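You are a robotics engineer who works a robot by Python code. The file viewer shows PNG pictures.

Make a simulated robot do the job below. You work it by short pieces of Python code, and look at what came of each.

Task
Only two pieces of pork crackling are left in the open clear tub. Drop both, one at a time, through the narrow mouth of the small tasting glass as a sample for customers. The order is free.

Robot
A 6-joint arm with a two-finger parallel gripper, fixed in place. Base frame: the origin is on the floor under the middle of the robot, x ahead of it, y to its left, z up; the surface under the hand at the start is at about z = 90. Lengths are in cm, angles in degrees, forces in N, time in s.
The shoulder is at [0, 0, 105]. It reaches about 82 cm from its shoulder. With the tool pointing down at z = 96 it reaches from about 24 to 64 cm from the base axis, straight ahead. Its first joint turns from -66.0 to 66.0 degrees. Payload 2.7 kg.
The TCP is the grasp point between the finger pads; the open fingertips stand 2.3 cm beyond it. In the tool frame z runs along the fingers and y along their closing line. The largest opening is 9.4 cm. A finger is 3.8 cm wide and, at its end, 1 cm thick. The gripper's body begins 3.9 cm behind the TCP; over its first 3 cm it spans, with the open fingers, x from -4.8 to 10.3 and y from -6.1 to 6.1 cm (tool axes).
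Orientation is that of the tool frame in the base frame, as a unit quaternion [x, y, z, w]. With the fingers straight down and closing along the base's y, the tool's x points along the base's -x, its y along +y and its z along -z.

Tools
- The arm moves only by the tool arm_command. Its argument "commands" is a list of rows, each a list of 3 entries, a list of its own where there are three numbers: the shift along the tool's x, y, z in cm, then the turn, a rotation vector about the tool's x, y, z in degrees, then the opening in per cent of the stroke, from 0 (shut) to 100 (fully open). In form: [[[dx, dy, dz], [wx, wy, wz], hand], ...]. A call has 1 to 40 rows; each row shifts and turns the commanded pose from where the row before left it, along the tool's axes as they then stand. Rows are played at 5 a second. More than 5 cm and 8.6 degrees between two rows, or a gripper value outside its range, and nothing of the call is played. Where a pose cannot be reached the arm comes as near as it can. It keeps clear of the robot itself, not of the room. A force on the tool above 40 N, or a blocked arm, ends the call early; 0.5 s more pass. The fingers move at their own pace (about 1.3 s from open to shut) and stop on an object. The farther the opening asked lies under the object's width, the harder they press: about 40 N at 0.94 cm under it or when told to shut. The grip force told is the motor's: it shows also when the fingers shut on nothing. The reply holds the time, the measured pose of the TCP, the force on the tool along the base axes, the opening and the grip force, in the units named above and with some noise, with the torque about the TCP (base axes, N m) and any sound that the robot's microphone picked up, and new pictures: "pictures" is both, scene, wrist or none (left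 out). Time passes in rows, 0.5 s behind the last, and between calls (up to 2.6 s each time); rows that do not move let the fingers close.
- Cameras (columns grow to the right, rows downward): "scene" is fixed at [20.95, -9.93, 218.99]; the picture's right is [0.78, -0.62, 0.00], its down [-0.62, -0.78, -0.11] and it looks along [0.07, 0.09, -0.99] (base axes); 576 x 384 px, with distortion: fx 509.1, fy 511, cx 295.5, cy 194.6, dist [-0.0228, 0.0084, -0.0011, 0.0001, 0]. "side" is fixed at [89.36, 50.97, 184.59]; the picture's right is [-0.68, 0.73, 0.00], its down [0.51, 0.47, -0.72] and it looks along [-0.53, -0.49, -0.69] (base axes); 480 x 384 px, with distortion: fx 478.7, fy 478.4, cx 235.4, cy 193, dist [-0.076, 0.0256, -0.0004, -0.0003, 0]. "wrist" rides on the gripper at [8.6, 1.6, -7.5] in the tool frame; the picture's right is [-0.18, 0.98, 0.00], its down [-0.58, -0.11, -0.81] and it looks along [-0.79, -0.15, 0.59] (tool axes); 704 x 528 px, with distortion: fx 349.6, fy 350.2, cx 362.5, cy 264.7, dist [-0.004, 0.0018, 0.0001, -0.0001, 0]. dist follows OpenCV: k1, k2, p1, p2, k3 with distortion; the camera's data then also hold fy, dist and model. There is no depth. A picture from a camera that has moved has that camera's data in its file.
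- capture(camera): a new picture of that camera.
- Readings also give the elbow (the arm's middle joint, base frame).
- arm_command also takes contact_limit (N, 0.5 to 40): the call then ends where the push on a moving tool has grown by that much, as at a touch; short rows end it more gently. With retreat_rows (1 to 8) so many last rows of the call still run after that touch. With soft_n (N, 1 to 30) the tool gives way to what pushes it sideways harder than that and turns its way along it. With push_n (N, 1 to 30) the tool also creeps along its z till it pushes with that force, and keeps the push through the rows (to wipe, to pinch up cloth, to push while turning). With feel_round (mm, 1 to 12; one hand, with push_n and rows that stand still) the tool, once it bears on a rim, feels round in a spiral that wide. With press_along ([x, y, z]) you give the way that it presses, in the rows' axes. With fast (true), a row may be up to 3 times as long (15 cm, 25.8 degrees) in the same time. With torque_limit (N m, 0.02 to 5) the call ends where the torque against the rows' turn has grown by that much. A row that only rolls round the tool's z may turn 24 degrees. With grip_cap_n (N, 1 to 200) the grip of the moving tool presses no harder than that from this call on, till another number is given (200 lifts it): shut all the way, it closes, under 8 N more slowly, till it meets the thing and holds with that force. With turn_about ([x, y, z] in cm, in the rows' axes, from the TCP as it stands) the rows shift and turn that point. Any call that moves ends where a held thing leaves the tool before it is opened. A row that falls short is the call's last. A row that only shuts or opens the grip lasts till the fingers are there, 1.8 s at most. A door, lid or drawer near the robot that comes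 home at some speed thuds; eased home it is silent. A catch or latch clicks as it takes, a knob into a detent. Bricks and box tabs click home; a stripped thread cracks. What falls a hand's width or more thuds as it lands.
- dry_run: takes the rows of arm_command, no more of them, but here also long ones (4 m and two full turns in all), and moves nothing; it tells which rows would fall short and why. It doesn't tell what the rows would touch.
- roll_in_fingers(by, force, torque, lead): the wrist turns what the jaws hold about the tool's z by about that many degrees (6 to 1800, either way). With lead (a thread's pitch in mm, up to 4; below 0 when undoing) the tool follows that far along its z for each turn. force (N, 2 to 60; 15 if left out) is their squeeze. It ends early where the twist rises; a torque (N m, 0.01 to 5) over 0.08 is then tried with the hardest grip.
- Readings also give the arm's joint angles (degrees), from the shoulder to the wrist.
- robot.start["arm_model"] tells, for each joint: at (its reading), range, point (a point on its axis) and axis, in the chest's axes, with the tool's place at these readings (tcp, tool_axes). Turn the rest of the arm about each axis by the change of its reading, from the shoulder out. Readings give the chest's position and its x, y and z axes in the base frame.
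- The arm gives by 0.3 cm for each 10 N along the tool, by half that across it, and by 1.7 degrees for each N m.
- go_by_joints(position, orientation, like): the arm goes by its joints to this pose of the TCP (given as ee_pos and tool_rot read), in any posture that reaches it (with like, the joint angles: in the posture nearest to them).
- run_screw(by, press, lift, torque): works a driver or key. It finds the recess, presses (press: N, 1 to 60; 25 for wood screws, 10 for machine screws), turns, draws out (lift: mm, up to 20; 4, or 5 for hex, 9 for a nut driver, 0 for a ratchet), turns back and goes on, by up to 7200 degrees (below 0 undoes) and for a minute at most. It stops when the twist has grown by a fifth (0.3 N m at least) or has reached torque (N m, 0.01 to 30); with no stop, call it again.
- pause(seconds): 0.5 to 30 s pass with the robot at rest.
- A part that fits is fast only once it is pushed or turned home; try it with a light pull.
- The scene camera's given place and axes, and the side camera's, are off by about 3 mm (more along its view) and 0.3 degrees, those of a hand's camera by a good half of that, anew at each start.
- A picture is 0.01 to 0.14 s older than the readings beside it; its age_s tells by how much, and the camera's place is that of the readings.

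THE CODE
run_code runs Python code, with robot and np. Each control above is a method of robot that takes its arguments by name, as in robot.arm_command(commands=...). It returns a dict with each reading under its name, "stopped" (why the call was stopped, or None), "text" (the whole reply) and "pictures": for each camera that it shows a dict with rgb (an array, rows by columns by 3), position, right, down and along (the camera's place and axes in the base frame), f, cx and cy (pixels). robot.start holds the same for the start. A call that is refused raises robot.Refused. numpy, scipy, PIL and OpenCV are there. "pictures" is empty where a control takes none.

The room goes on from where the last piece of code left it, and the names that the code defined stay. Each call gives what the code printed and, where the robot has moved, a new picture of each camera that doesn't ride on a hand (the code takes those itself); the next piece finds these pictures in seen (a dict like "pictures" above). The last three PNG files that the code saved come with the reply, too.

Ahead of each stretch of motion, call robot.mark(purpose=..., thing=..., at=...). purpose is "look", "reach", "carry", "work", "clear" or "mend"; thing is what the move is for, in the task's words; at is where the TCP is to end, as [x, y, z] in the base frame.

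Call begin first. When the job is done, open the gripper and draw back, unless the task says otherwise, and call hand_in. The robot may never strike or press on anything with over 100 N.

Request:
begin()

```text
The code runs in /workdir/runs/start0.
time: 0.0
ee_pos: [31.0, -22.38, 117.12]
tool_rot: [0.001, 1.0, 0.0, 0.001]
contact_force: [0.7, -0.2, 1.1]
wrist_torque: [0.0, 0.01, -0.02]
width: 9.39
grip_force: 0.2
joint angles: [28.5, 5.6, 0.0, 93.5, 0.0, 80.9, -28.5]
elbow: [5.26, -2.64, 136.91]
chest position: [0.01, 0.08, 105.05]
chest axes: [[1.0, 0.0, 0.0], [0.0, 1.0, 0.0], [0.0, 0.0, 1.0]]
at 0 s; pictures: scene, side
```

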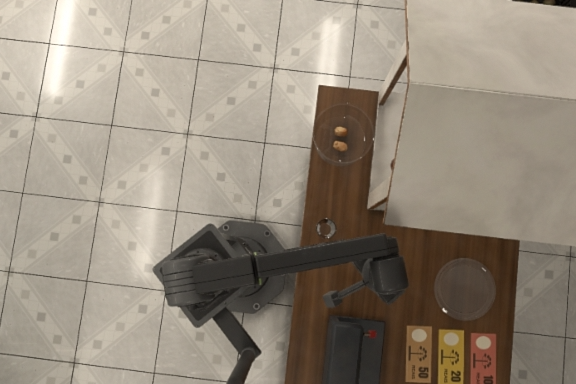

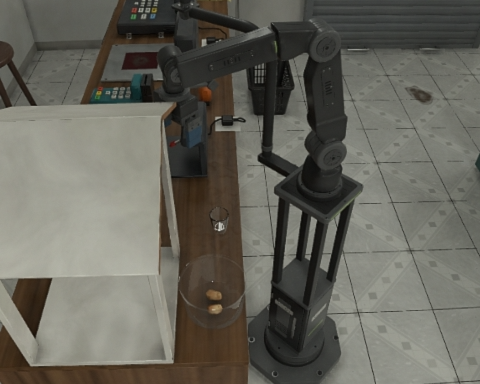

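```python
from PIL import Image
import cv2
print(robot.start.keys())
print(robot.start['arm_model'])
P={}
for c in ['scene','side','wrist']:
    r=robot.capture(camera=c)
    p=r['pictures'][c]; P[c]=p
    print(c,{k:v for k,v in p.items() if k!='rgb'})
def crop(p,box,s,name):
    im=Image.fromarray(p['rgb']).crop(box); im=im.resize((im.width*s,im.height*s),Image.BICUBIC); im.save(name)
crop(P['scene'],(290,80,420,260),6,'a.png')
crop(P['side'],(150,190,280,350),6,'b.png')
Image.fromarray(P['wrist']['rgb']).save('c.png')
```

```text
dict_keys(['stopped', 'text', 'time', 'ee_pos', 'tool_rot', 'contact_force', 'wrist_torque', 'width', 'grip_force', 'joint angles', 'elbow', 'chest position', 'chest axes', 'pictures', 'arm_model'])
{'at': [28.49, 5.56, 0.0, 93.48, 0.03, 80.89, -28.5], 'range': [[-64.0, 64.0], [-84.0, 118.0], [0.0, 0.0], [2.0, 147.0], [-164.0, 164.0], [-115.0, 115.0], [-172.0, 172.0]], 'point': [[0.0, 0.0, -11.7], [0.0, 0.0, 0.0], [0.82, -0.44, 9.55], [5.2, -2.82, 31.58], [14.47, -7.85, 32.75], [31.04, -22.38, 29.33], [31.05, -22.38, 22.83]], 'axis': [[0.0, 0.0, -1.0], [0.477, 0.8789, 0.0], [0.0, 0.0, 0.0], [0.477, 0.8789, 0.0], [0.868, -0.4711, -0.1571], [0.4771, 0.8789, 0.0006], [0.0013, 0.0, -1.0]], 'slides': [False, False, False, False, False, False, False], 'tcp': [31.06, -22.38, 12.13], 'tool_axes': [[-1.0, -0.0001, -0.0013], [-0.0001, 1.0, 0.0], [0.0013, 0.0, -1.0]]}
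scene {'position': array([ 20.95,  -9.93, 218.99]), 'right': array([ 0.7825, -0.6227,  0.    ]), 'down': array([-0.6186, -0.7774, -0.1138]), 'along': array([ 0.0709,  0.089 , -0.9935]), 'f': 509.1, 'cx': 295.5, 'cy': 194.6, 'fy': 511.0, 'dist': array([-0.0228,  0.0084, -0.0011,  0.0001,  0.    ]), 'model': 'radial', 'age_s': 0.051}
side {'position': array([ 89.36,  50.97, 184.59]), 'right': array([-0.6826,  0.7308,  0.    ]), 'down': array([ 0.505 ,  0.4717, -0.7228]), 'along': array([-0.5282, -0.4934, -0.691 ]), 'f': 478.7, 'cx': 235.4, 'cy': 193.0, 'fy': 478.4, 'dist': array([-0.076 ,  0.0256, -0.0004, -0.0003,  0.    ]), 'model': 'radial', 'age_s': 0.027}
wrist {'position': array([ 22.36, -20.72, 124.66]), 'right': array([ 1.867e-01,  9.824e-01, -7.000e-04]), 'down': array([ 0.579 , -0.1094,  0.808 ]), 'along': array([ 0.7937, -0.1512, -0.5892]), 'f': 349.6, 'cx': 362.5, 'cy': 264.7, 'fy': 350.2, 'dist': array([-0.004 ,  0.0018,  0.0001, -0.0001,  0.    ]), 'model': 'radial', 'age_s': 0.026}
at 0 s; pictures: a.png, b.png, c.png
```

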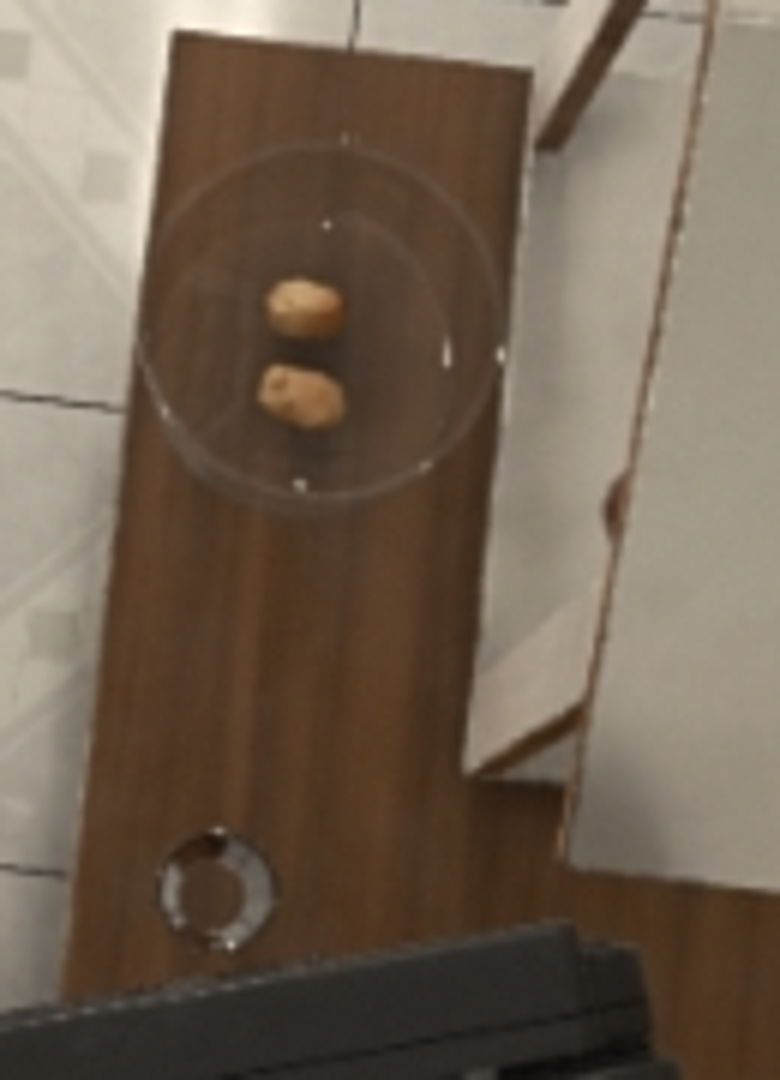

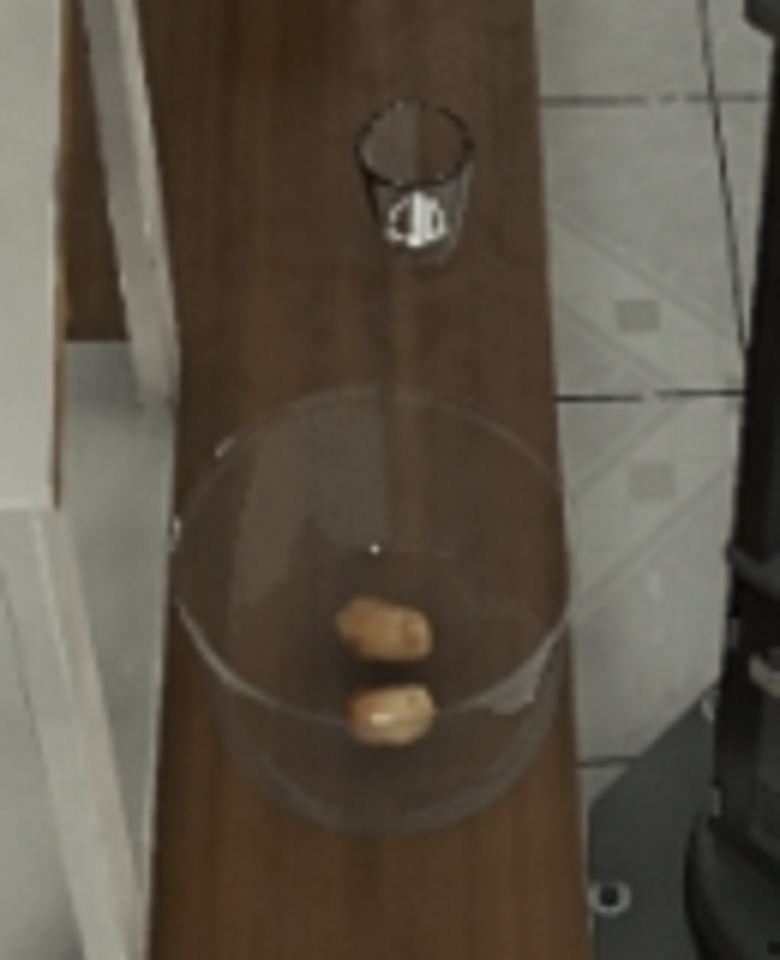

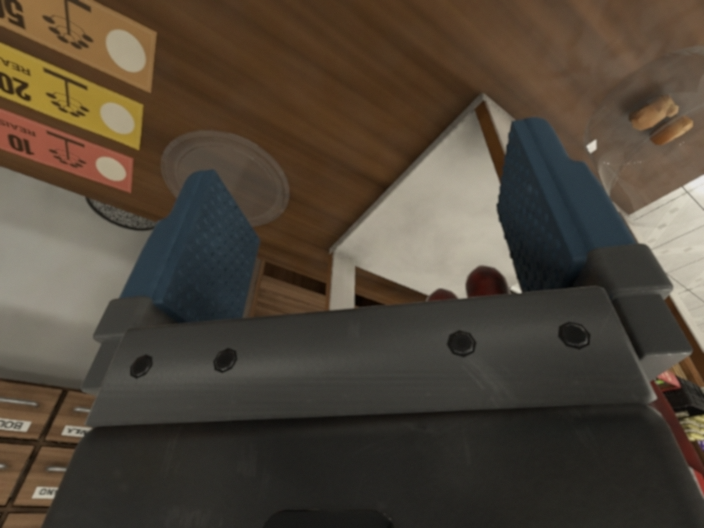

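```python
from scipy.spatial.transform import Rotation as Rot
from scipy.optimize import least_squares
np.set_printoptions(precision=2,suppress=True)
def K(p): return np.array([[p['f'],0,p['cx']],[0,p.get('fy',p['f']),p['cy']],[0,0,1]])
def Rc(p): return np.array([p['right'],p['down'],p['along']])
def ray(p,uv):
    n=cv2.undistortPoints(np.array([[uv]],float),K(p),np.array(p['dist']))[0,0]
    d=Rc(p).T@np.array([n[0],n[1],1]); return np.array(p['position']),d/np.linalg.norm(d)
def proj(p,X):
    X=np.atleast_2d(np.array(X,float)); c=(X-p['position'])@Rc(p).T
    return cv2.projectPoints(c,np.zeros(3),np.zeros(3),K(p),np.array(p['dist']))[0][:,0]
def onz(p,uv,z):
    o,d=ray(p,uv); return o+d*(z-o[2])/d[2]
def tri(*obs):
    A=np.zeros((3,3));b=np.zeros(3);rs=[ray(p,uv) for p,uv in obs]
    for o,d in rs:
        M=np.eye(3)-np.outer(d,d);A+=M;b+=M@o
    X=np.linalg.solve(A,b)
    return X,[round(float(np.linalg.norm(np.cross(X-o,d))),2) for o,d in rs]
S=lambda x,y:(290+(x+.5)/6-.5,80+(y+.5)/6-.5)
D=lambda x,y:(150+(x+.5)/6-.5,190+(y+.5)/6-.5)
sc,sd,w0=P['scene'],P['side'],P['wrist']
print('far piece',tri((sc,S(304,309)),(sd,D(391,714))), tri((sc,S(304,309)),(sd,D(391,714)),(w0,(672,130))))
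print('near piece',tri((sc,S(302,397)),(sd,D(385,630))), tri((sc,S(302,397)),(sd,D(385,630)),(w0,(654,113))))
print('glass rim',tri((sc,S(217,890)),(sd,D(415,144))))
print('tub rim',tri((sc,S(320,320)),(sd,D(375,557))))
def fitcirc(obs,x0):
    def f(x):
        out=[]
        for p,uv in obs:
            q=onz(p,uv,x[2]); out.append(np.hypot(q[0]-x[0],q[1]-x[1])-x[3])
        return out
    r=least_squares(f,x0); return r.x,np.array(r.fun)
print(fitcirc([(sc,S(*u)) for u in [(320,141),(503,330),(425,467),(320,499),(165,412),(139,330),(200,185),(450,195)]]+[(sd,D(*u)) for u in [(380,387),(225,447),(174,540),(215,665),(340,722),(530,665),(575,560),(520,443)]],[45,7,98,7]))
print(fitcirc([(sc,S(*u)) for u in [(218,829),(278,890),(218,951),(157,890)]]+[(sd,D(*u)) for u in [(415,100),(472,145),(415,188),(358,145)]],[30,-8,96,2.5]))
print('case base corner near', tri((sc,S(465,775)),(sd,D(180,345)),(w0,(484,93))))
print('case roof corner near', tri((sc,S(560,862)),(sd,(174,103))))
print('table corner', onz(sc,S(173,32),90))
crop(sc,(280,0,576,300),4,'a.png')
crop(sd,(0,80,280,384),4,'b.png')
crop(w0,(554,20,704,220),6,'c.png')
```

```text
far piece (array([49.09,  7.04, 91.84]), [0.03, 0.03]) (array([49.11,  7.04, 91.87]), [0.04, 0.02, 0.03])
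near piece (array([46.6 ,  4.19, 91.82]), [0.02, 0.02]) (array([46.62,  4.21, 91.92]), [0.06, 0.04, 0.04])
glass rim (array([30.42, -9.82, 96.48]), [0.06, 0.06])
tub rim (array([47.79,  5.32, 98.85]), [0.08, 0.08])
(array([47.77,  5.27, 99.28,  7.31]), array([-0.02, -0.11, -0.12, -0.04,  0.07,  0.08,  0.04, -0.08,  0.19,
        0.11,  0.05,  0.07,  0.01,  0.1 , -0.13, -0.22]))
(array([30.43, -9.82, 96.53,  2.47]), array([-0.03, -0.09, -0.04,  0.  ,  0.12, -0.09,  0.13,  0.  ]))
case base corner near (array([ 41.98, -12.49,  91.1 ]), [0.02, 0.1, 0.11])
case roof corner near (array([ 36.34, -15.6 , 129.85]), [0.25, 0.25])
table corner [52.76 20.4  90.  ]
at 0 s; pictures: a.png, b.png, c.png
```

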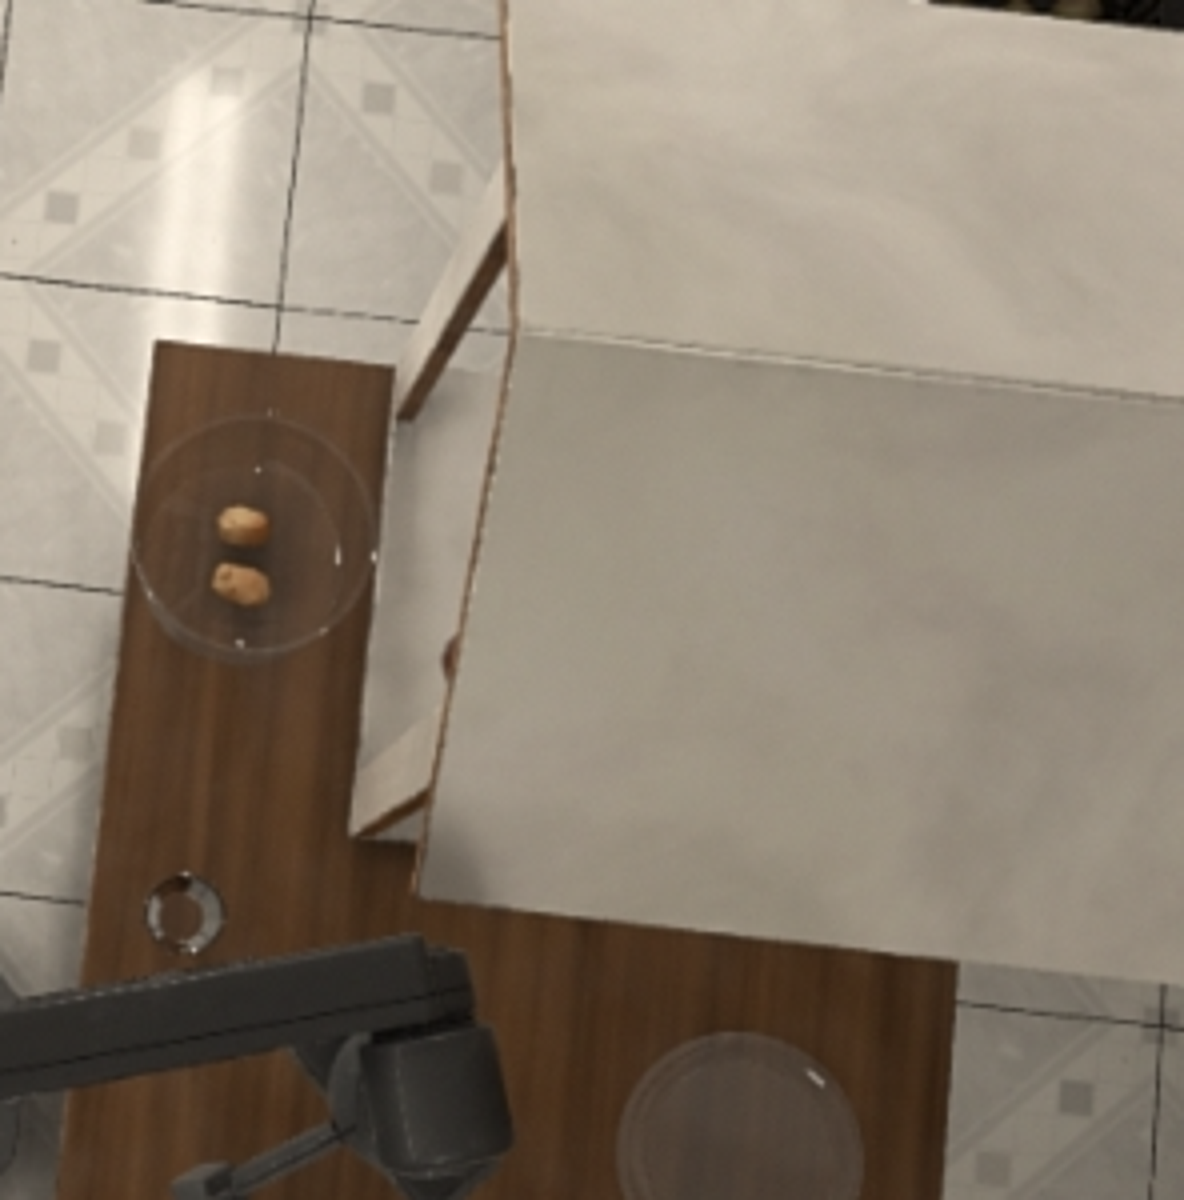

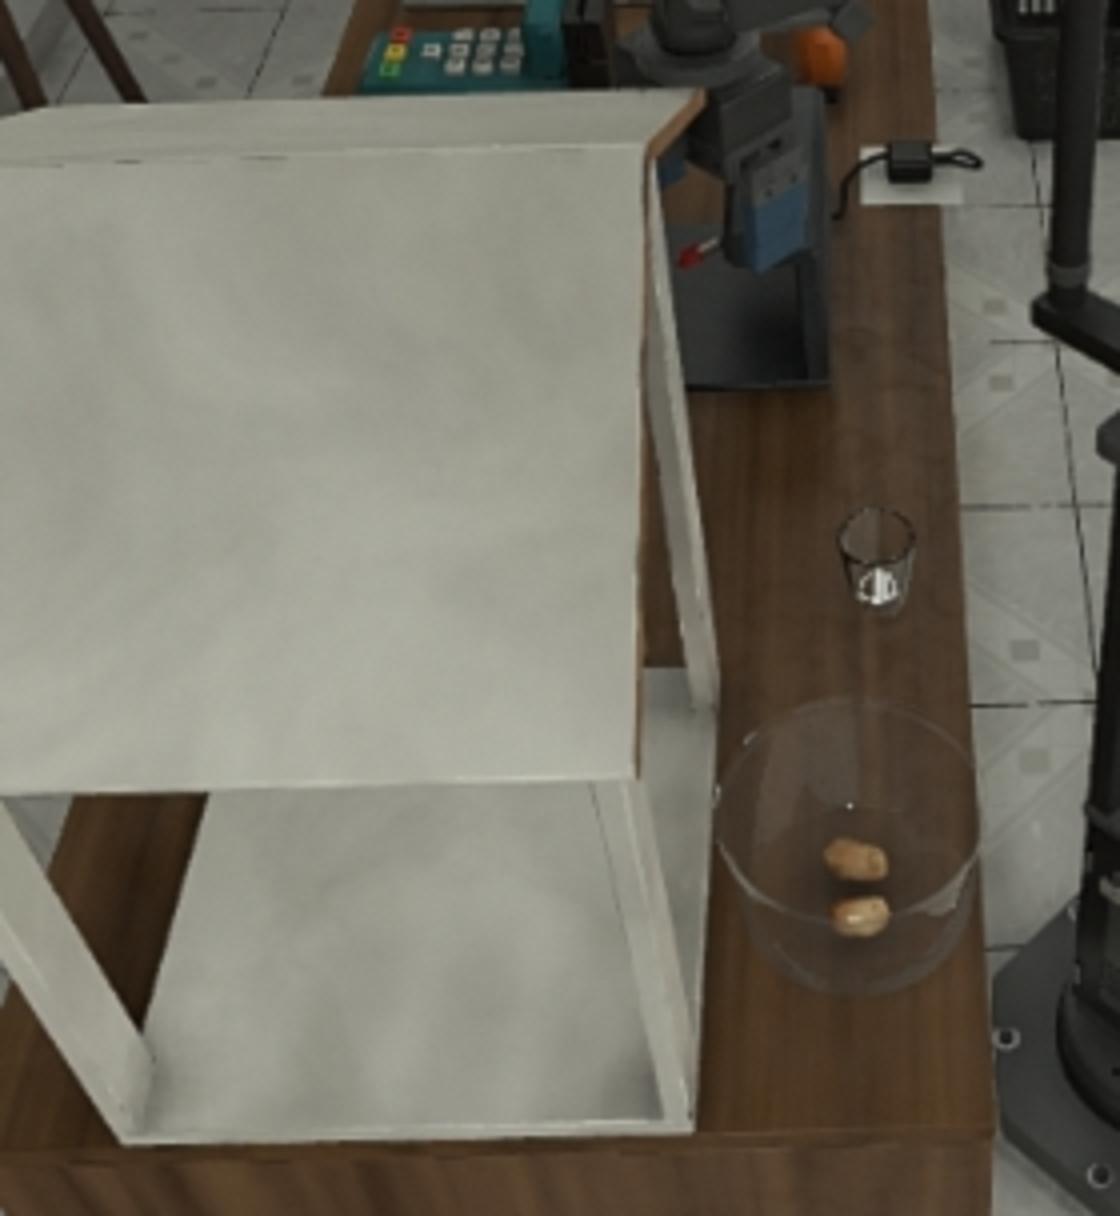

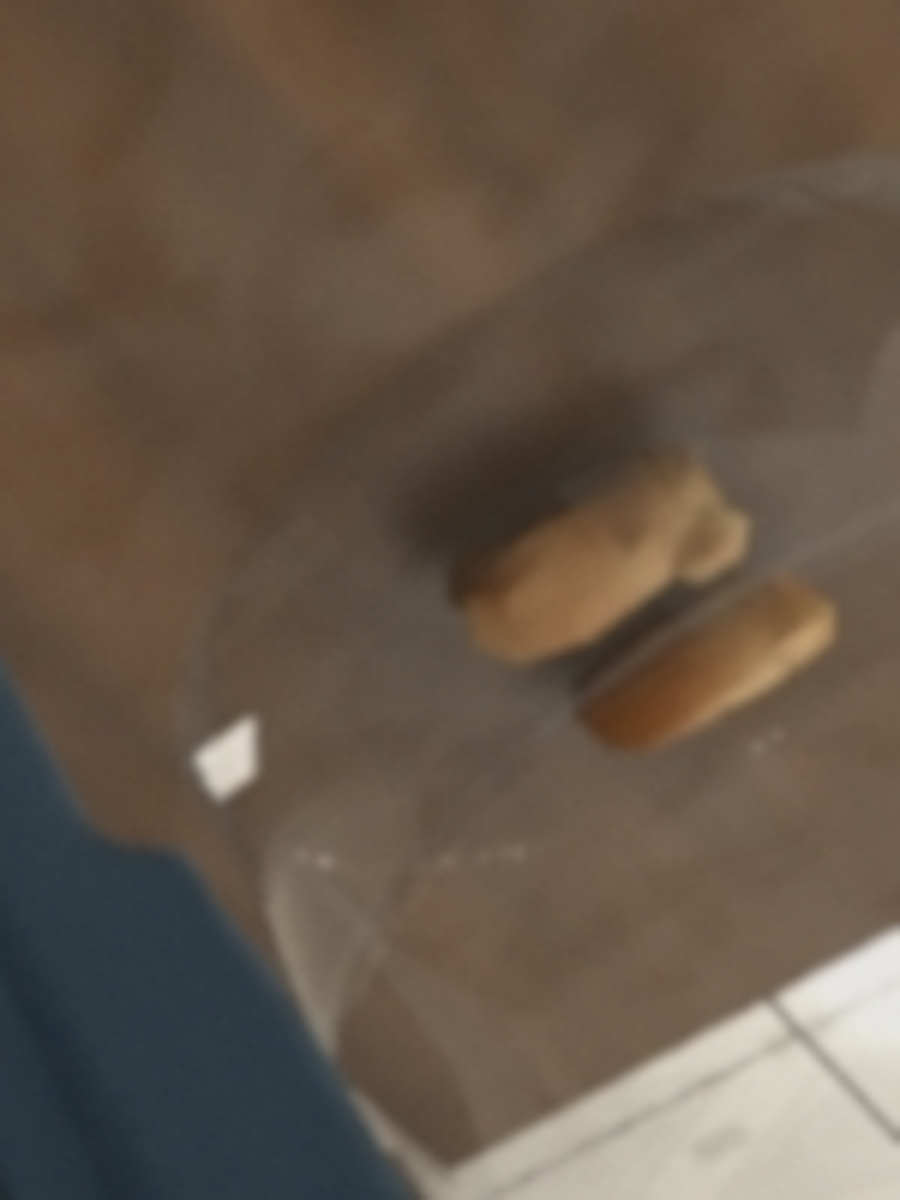

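```python
st=robot.start
T0=np.array(st['ee_pos']);R0=Rot.from_quat(st['tool_rot'])
def toolray(p,uv,T=T0,R=R0):
    o,d=ray(p,uv); return R.inv().apply(o-T),R.inv().apply(d)
def tz(uv,val,ax=2):
    o,d=toolray(w0,uv); return o+d*(val-o[ax])/d[ax]
print('rail lower',tz((130,328),-3.9),tz((605,287),-3.9))
print('tips',tz((215,171),-4.7,1),tz((515,120),4.7,1),tz((259,238),-4.7,1),tz((498,205),4.7,1))
print('finger base',tz((587,255),4.7,1),tz((160,305),-4.7,1))
S4=lambda x,y:(280+(x+.5)/4-.5,(y+.5)/4-.5)
D4=lambda x,y:((x+.5)/4-.5,80+(y+.5)/4-.5)
print('roof near',tri((sc,S4(415,893)),(sd,D4(703,93))))
print('ridge',tri((sc,S4(515,332)),(sd,D4(648,150))))
print('base far',tri((sc,S4(394,368)),(sd,D4(695,1128))))
print('roof far',onz(sd,D4(640,778),130.3))
print('table corner',tri((sc,S4(155,341)),(sd,D4(993,1130))))
crop(sd,(140,20,260,170),7,'a.png')
crop(sc,(300,210,430,320),8,'b.png')
im=Image.fromarray((255*(w0['rgb']/255.)**0.6).astype('uint8')).resize((1408,1056),Image.BICUBIC);im.save('c.png')
for n in 'ab':
    a=np.array(Image.open(n+'.png'));Image.fromarray((255*(a/255.)**0.55).astype('uint8')).save(n+'.png')
```

```text
rail lower [ 2.25 -5.14 -3.9 ] [ 2.14  5.21 -3.9 ]
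tips [ 2.01 -4.7   1.99] [2.66 4.7  1.16] [-1.55 -4.7   2.01] [-0.73  4.7   1.35]
finger base [ 2.99  4.7  -3.69] [ 2.11 -4.7  -3.25]
roof near (array([ 36.3 , -15.47, 129.94]), [0.07, 0.07])
ridge (array([ 51.51,  -0.23, 141.28]), [0.05, 0.05])
base far (array([63.68,  9.21, 90.5 ]), [0.0, 0.0])
roof far [ 67.1   15.68 130.3 ]
table corner (array([52.81, 20.45, 89.82]), [0.01, 0.01])
at 0 s; pictures: c.png, a.png, b.png
```

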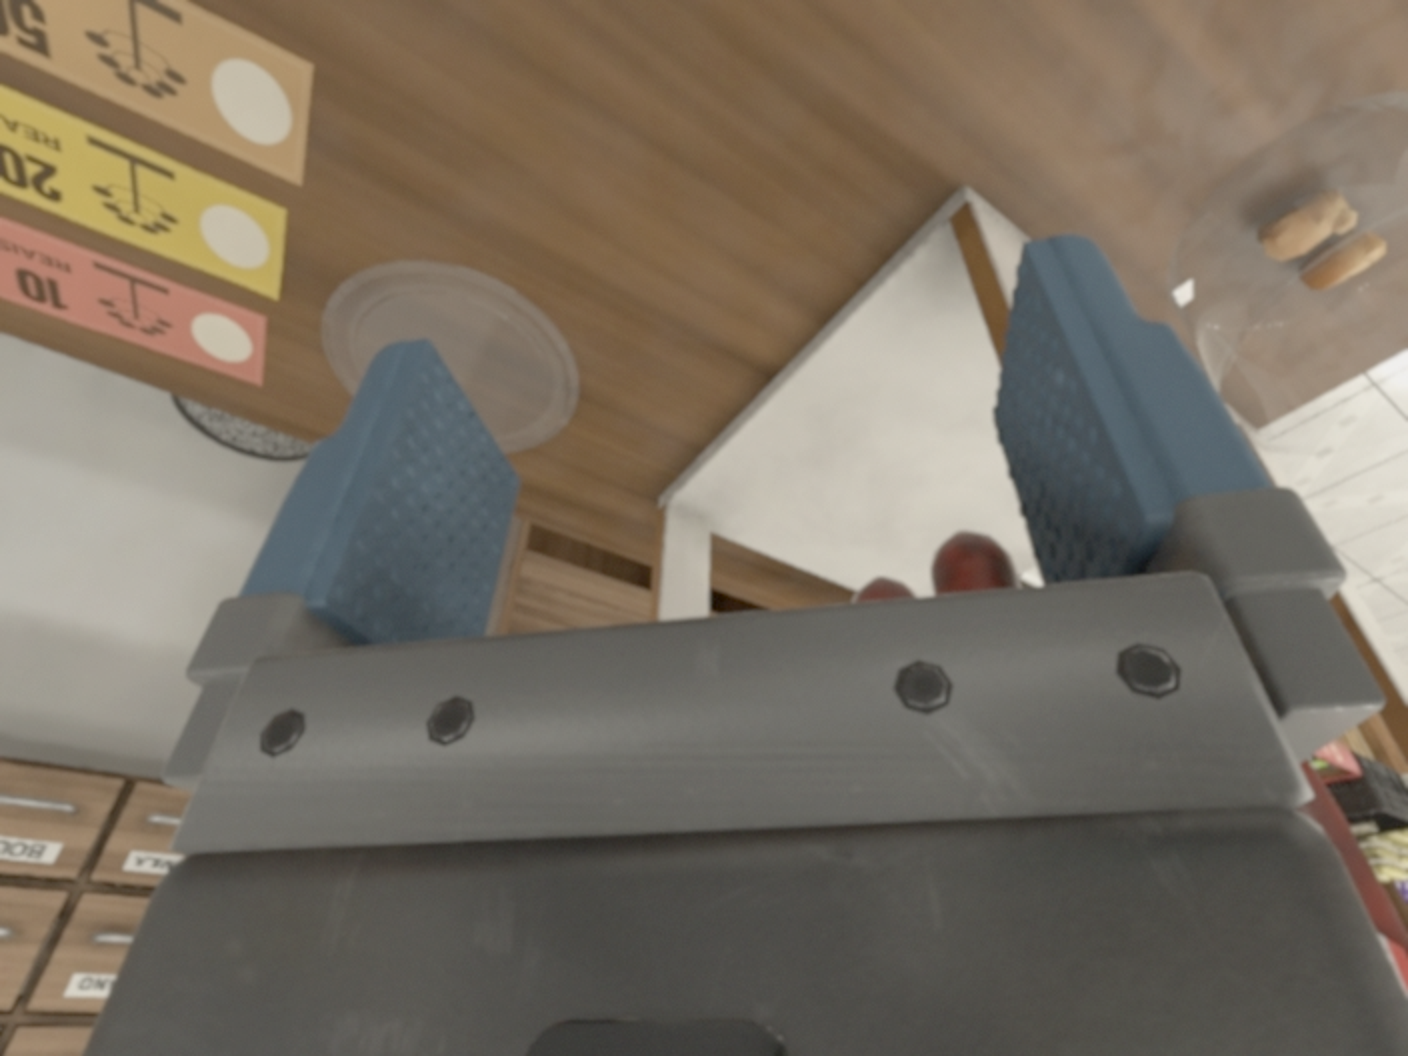

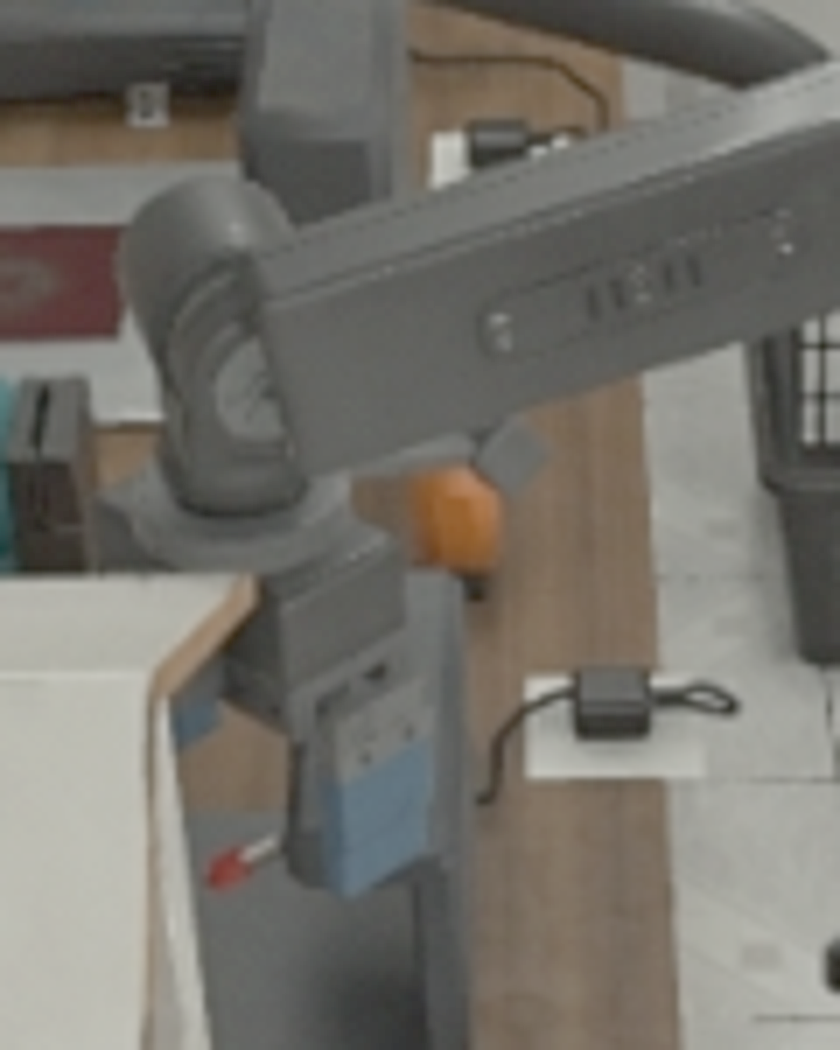

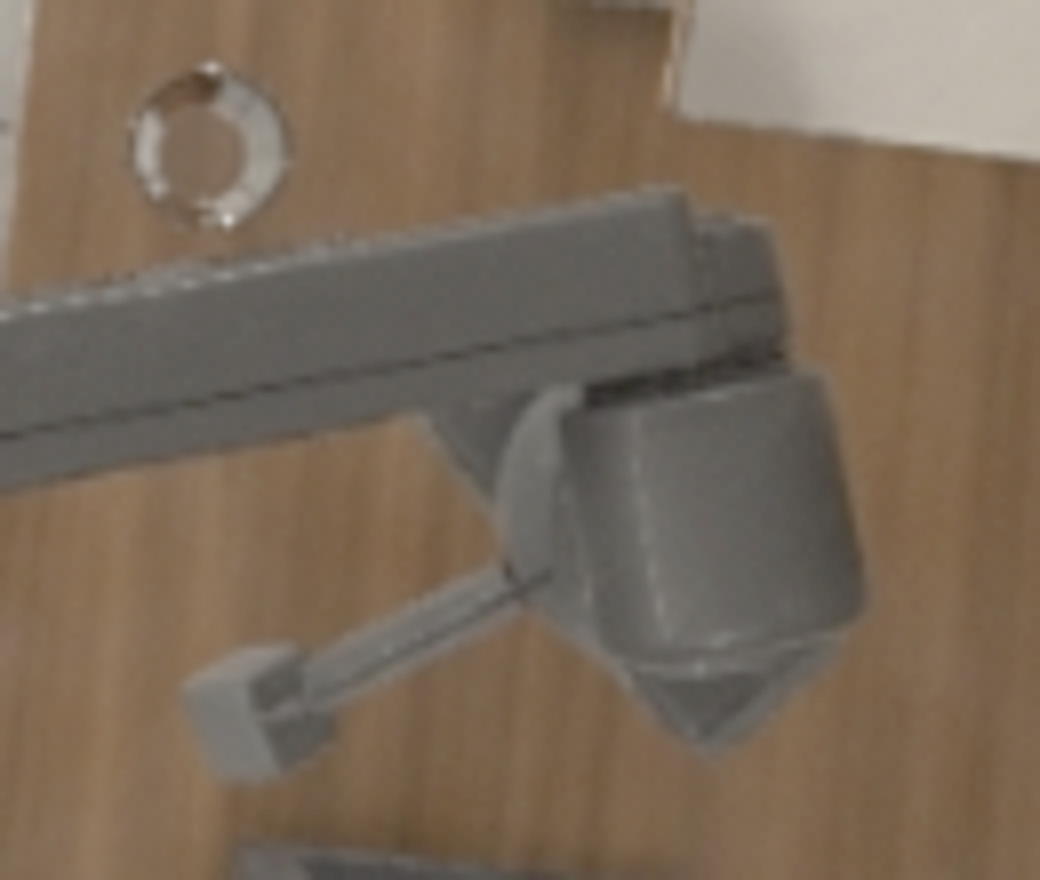

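```python
nv=np.array([-1,1,0])/2**.5; tv=np.array([1,1,0])/2**.5; zv=np.array([0,0,1.])
def W(n,t,z): return n*nv+t*tv+z*zv
def NT(p): return np.array([p@nv,p@tv,p[2]])
Rdown=Rot.from_quat([0,1,0,0])
def Ry(yaw): return Rot.from_euler('z',yaw,degrees=True)*Rdown
cmd={'p':T0.copy(),'R':R0,'g':100}
from scipy.interpolate import CubicSpline, PchipInterpolator
from scipy.spatial.transform import Slerp
def path(wps,vmax=3.0,n=None):
    # wps: list of (pos,Rot,grip); eased spline from the commanded pose
    ps=np.array([cmd['p']]+[w[0] for w in wps]); Rs=Rot.concatenate([cmd['R']]+[w[1] for w in wps]); gs=[cmd['g']]+[w[2] for w in wps]
    s=np.r_[0,np.cumsum(np.maximum(np.linalg.norm(np.diff(ps,axis=0),axis=1),1e-3))]
    sp=PchipInterpolator(s,np.array([NT(p) for p in ps])); sl=Slerp(s,Rs)
    if n is None: n=max(3,int(np.ceil(1.5*s[-1]/vmax)))
    u=np.arange(1,n+1)/n; u=np.clip((3*u**2-2*u**3)*s[-1],0,s[-1])
    return [(W(*sp(x)),sl(x),float(np.interp(x,s,gs))) for x in u]
def rows(poses):
    p,R=cmd['p'],cmd['R'];out=[]
    for q,Q,g in poses:
        out.append([[float(v) for v in R.inv().apply(q-p)],[float(v) for v in (R.inv()*Q).as_rotvec(degrees=True)],float(g)]);p,R=q,Q
    return out
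def go(poses,**kw):
    global last
    r=robot.arm_command(commands=rows(poses),**kw); last=r
    if r['stopped']:
        print('STOPPED',r['stopped']); cmd.update(p=np.array(r['ee_pos']),R=Rot.from_quat(r['tool_rot']),g=poses[-1][2])
    else: cmd.update(p=poses[-1][0].copy(),R=poses[-1][1],g=poses[-1][2])
    print(r['text']); print('cmd',cmd['p'],'err',np.array(r['ee_pos'])-cmd['p'],(Rot.from_quat(r['tool_rot'])*cmd['R'].inv()).as_rotvec(degrees=True))
    return r
am=st['arm_model'];ch=np.array([0,0,105.])
def fk(q):
    Ts=[];R=Rot.identity();t=np.zeros(3)
    for i in range(7):
        a=np.array(am['axis'][i]);pt=np.array(am['point'][i])+ch
        Ri=Rot.from_rotvec(a*np.radians(q[i]-am['at'][i])); ti=pt-Ri.apply(pt)
        t=R.apply(ti)+t;R=R*Ri;Ts.append((R,t))
    return Ts
def ik(p,Q,q0):
    def f(q):
        R,t=fk(q)[-1]; return np.r_[R.apply(T0)+t-p,(R*R0*Q.inv()).as_rotvec()*20,q[2]]
    return least_squares(f,q0).x
# points of forearm end, wrist and hand at the start
fa=np.array(am['axis'][4]);la=np.array(am['axis'][5]);ua=np.cross(fa,la);wc=np.array(am['point'][5])+ch
fore=np.array([wc+fa*a+la*b+ua*c for a in np.linspace(-20,2.5,10) for b in (3,6.6) for c in (-3,3)])
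wri=np.array([wc+[4.2*np.cos(a),4.2*np.sin(a),z] for a in np.linspace(0,6.28,16) for z in (-6,-3,0,3)])
hand=T0+R0.apply([[x,y,z] for x in(-2.3,2.3) for y in(-6.1,6.1) for z in(2.3,-4,-9)]+[[-4.8,y,z] for y in(-2.5,2.5) for z in(-4,-9)]+[[11.5,2,-8.5]])
def casedist(X):
    n=X@nv;t=X@tv;z=X[:,2]
    d1=np.linalg.norm(np.c_[np.maximum(n+36.5,0),np.maximum(14.6-t,0),np.maximum(128.8-z,0)],axis=1)
    d2=np.hypot(np.maximum(n+38.4,0),np.maximum(20.8-t,0))
    return min(d1.min(),d2.min())
def check(poses):
    q=np.array(am['at'],float)
    for p,Q,g in poses:
        q=ik(p,Q,q);Ts=fk(q)
        print(p,q.round(0),[round(casedist(Ts[i][0].apply(X)+Ts[i][1]),1) for i,X in((4,fore),(5,wri),(6,hand))])
pA=path([(W(-33,6.6,113.5),Ry(15),85),(W(-29.3,11,109),Ry(35),70)],vmax=2.2)
check([(T0,R0,100)]+pA)
print(robot.dry_run(commands=rows(pA))['text'])
print(np.array([r[1] for r in rows(pA)]).round(1).T)
print(NT(np.array([47.77,5.27,99.2])),NT(np.array([49.1,7.04,91.85])),NT(np.array([46.6,4.2,91.85])),NT(np.array([30.43,-9.82,96.5])))
```

```text
[ 31.   -22.38 117.12] [ 28.   6.   0.  93.   0.  81. -28.] [np.float64(1.3), np.float64(4.3), np.float64(4.0)]
[ 30.76 -22.14 116.9 ] [ 28.   5.  -0.  95.   0.  80. -29.] [np.float64(1.3), np.float64(4.3), np.float64(4.3)]
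[ 30.15 -21.48 116.29] [ 28.   4.   0.  97.   0.  79. -31.] [np.float64(1.2), np.float64(4.2), np.float64(4.8)]
[ 29.33 -20.52 115.39] [ 27.   2.  -0. 101.   0.  77. -34.] [np.float64(1.1), np.float64(4.4), np.float64(5.4)]
[ 28.49 -19.41 114.3 ] [ 26.  -1.  -0. 105.  -0.  75. -38.] [np.float64(1.9), np.float64(4.3), np.float64(6.5)]
[ 27.81 -18.29 113.1 ] [ 25.  -2.   0. 109.  -0.  73. -42.] [np.float64(3.1), np.float64(4.6), np.float64(8.1)]
[ 27.55 -16.93 111.89] [ 23.  -3.  -0. 113.  -0.  71. -45.] [np.float64(4.3), np.float64(4.4), np.float64(8.7)]
[ 27.69 -15.45 110.78] [ 20.  -4.   0. 116.  -0.  68. -47.] [np.float64(4.5), np.float64(4.3), np.float64(9.3)]
[ 28.03 -14.16 109.86] [ 18.  -4.   0. 117.  -0.  67. -49.] [np.float64(4.9), np.float64(4.0), np.float64(8.5)]
[ 28.36 -13.27 109.23] [ 16.  -4.   0. 118.  -0.  66. -50.] [np.float64(5.5), np.float64(3.9), np.float64(8.1)]
[ 28.5  -12.94 109.  ] [ 15.  -4.  -0. 119.  -0.  65. -50.] [np.float64(5.7), np.float64(3.9), np.float64(8.0)]
every row is in reach
[[-0.  -0.  -0.  -0.  -0.   0.   0.   0.   0.   0. ]
 [ 0.   0.   0.   0.   0.   0.   0.   0.   0.   0. ]
 [-0.9 -2.5 -3.8 -4.6 -5.1 -5.4 -5.  -4.1 -2.8 -1. ]]
[-30.05  37.5   99.2 ] [-29.74  39.7   91.85] [-29.98  35.92  91.85] [-28.46  14.57  96.5 ]
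at 0 s; pictures: scene, side
```

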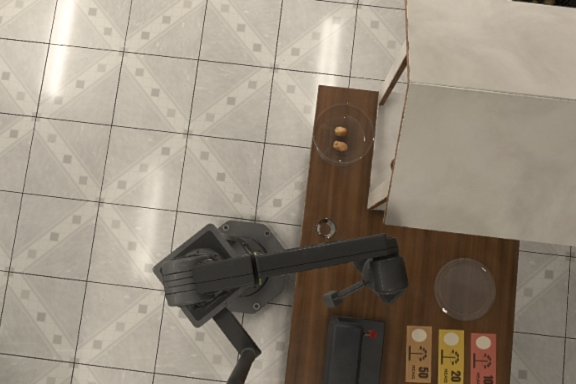

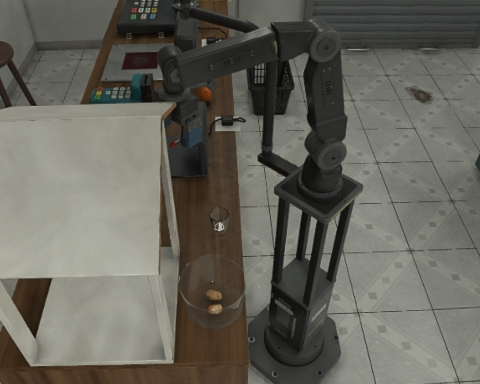

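```python
pA=path([(W(-32.5,5.6,115.3),Ry(13),85),(W(-29.0,11,108.5),Ry(38),70)],vmax=2.4)
check(pA)
robot.mark(purpose='reach',thing='first piece of pork crackling',at=[46.6,4.2,93.6])
r=go(pA,pictures='wrist'); w1=r['pictures']['wrist']; Image.fromarray(w1['rgb']).resize((1408,1056),Image.BICUBIC).save('c.png')
```

```text
[ 30.59 -22.11 117.04] [ 28.   5.   0.  95.   0.  81. -29.] [np.float64(1.4), np.float64(4.4), np.float64(4.4)]
[ 29.54 -21.36 116.77] [ 28.   2.  -0.  98.   0.  80. -32.] [np.float64(1.6), np.float64(4.6), np.float64(4.7)]
[ 28.23 -20.26 116.24] [ 28.  -1.   0. 102.  -0.  79. -35.] [np.float64(2.1), np.float64(5.0), np.float64(5.2)]
[ 27.07 -19.15 115.44] [ 27.  -3.   0. 106.  -0.  77. -39.] [np.float64(3.3), np.float64(5.5), np.float64(6.6)]
[ 26.4  -18.1  114.35] [ 26.  -5.  -0. 110.  -0.  75. -44.] [np.float64(4.4), np.float64(6.0), np.float64(7.8)]
[ 26.28 -16.67 112.95] [ 23.  -6.  -0. 114.  -0.  72. -47.] [np.float64(5.5), np.float64(5.6), np.float64(8.3)]
[ 26.67 -15.16 111.4 ] [ 20.  -6.   0. 117.  -0.  70. -50.] [np.float64(5.5), np.float64(5.3), np.float64(9.3)]
[ 27.36 -13.88 109.96] [ 18.  -5.   0. 119.  -0.  67. -52.] [np.float64(5.7), np.float64(4.7), np.float64(9.2)]
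[ 28.01 -13.03 108.9 ] [ 16.  -4.   0. 119.  -0.  65. -53.] [np.float64(5.9), np.float64(4.3), np.float64(8.5)]
[ 28.28 -12.73 108.5 ] [ 15.  -4.  -0. 120.  -0.  64. -53.] [np.float64(6.1), np.float64(4.2), np.float64(8.3)]
time: 2.4
ee_pos: [28.29, -12.64, 108.52]
tool_rot: [-0.326, 0.946, -0.002, -0.002]
contact_force: [0.3, 0.3, 0.6]
wrist_torque: [0.03, -0.01, -0.02]
width: 6.68
grip_force: 0.0
joint angles: [15.0, -3.9, 0.0, 119.8, -0.4, 64.2, -52.8]
elbow: [0.82, -0.04, 136.9]
joints allow a turn about the tool's z of: [220.0, -120.0]
chest position: [0.01, 0.08, 105.05]
chest axes: [[1.0, 0.0, 0.0], [0.0, 1.0, 0.0], [0.0, 0.0, 1.0]]
cmd [ 28.28 -12.73 108.5 ] err [0.01 0.09 0.02] [-0.29  0.14  0.03]
at 2 s; pictures: scene, side, c.png
```

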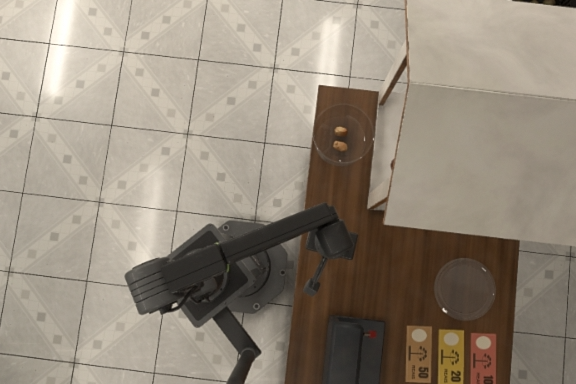

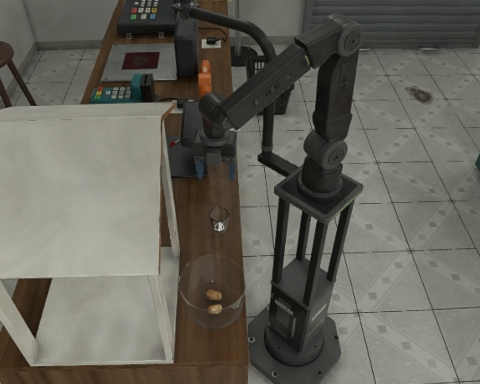

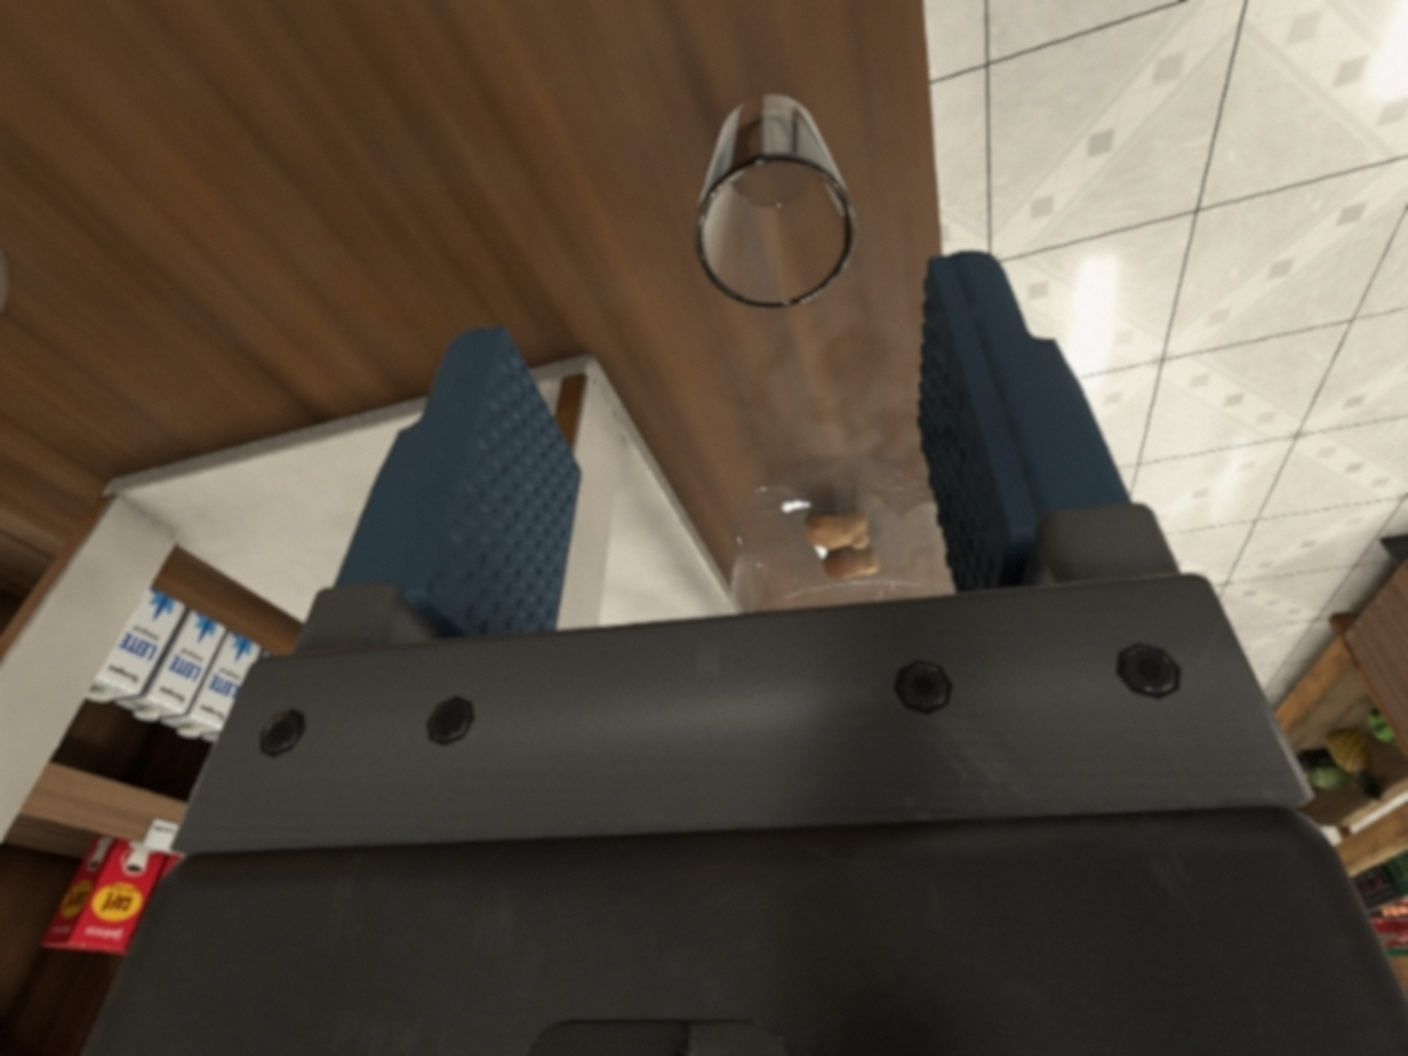

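```python
H=lambda x,y:((x+.5)/2-.5,(y+.5)/2-.5)
obs=[(w1,H(*u)) for u in [(777,157),(852,225),(777,304),(700,232),(830,180),(722,183),(725,287),(835,275)]]
obs+=[(sc,S(*u)) for u in [(218,831),(276,890),(218,949),(159,890)]]+[(sd,D(*u)) for u in [(415,100),(472,145),(415,188),(358,145)]]
print(fitcirc(obs,[30,-8,96,2.5]))
print(tri((w1,H(773,150)),(sc,S(211,893))), tri((w1,H(773,150)),(sd,D(415,222))))
def ov(p,box,s,name,curves=(),gam=0.7):
    a=(255*(p['rgb']/255.)**gam).astype('uint8')
    im=Image.fromarray(a).crop(box); a=np.array(im.resize((im.width*s,im.height*s),Image.BICUBIC))
    for X in curves:
        for u in proj(p,X):
            cv2.circle(a,(int(round((u[0]-box[0]+.5)*s-.5)),int(round((u[1]-box[1]+.5)*s-.5))),2,(0,255,0),-1)
    Image.fromarray(a).save(name)
def circ(x,y,z,r,n=40): a=np.linspace(0,2*np.pi,n,endpoint=False); return np.c_[x+r*np.cos(a),y+r*np.sin(a),z+0*a]
T1=np.array(r['ee_pos']);R1=Rot.from_quat(r['tool_rot'])
bx=T1+R1.apply([[x,y,z] for x in(-2.2,2.2) for y in(-5.2,5.2) for z in(-3.9,-6.9)]+[[-4.8,0,-3.9],[-4.8,0,-6.9],[10.3,1.9,-6.9]])
ov(seen['side'],(170,80,270,200),9,'a.png',[bx],.5)
ov(seen['scene'],(280,190,380,310),9,'b.png',[bx],.5)
ov(w1,(330,30,450,170),7,'c.png')
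```

```text
(array([30.38, -9.92, 96.37,  2.38]), array([ 0.05, -0.11, -0.05, -0.05, -0.1 , -0.01, -0.08, -0.08,  0.1 ,
       -0.09, -0.14,  0.03,  0.27,  0.03,  0.17,  0.06]))
(array([30.57, -9.69, 90.16]), [0.03, 0.03]) (array([ 30.25, -10.05,  91.23]), [0.14, 0.14])
at 2 s; pictures: a.png, b.png, c.png
```

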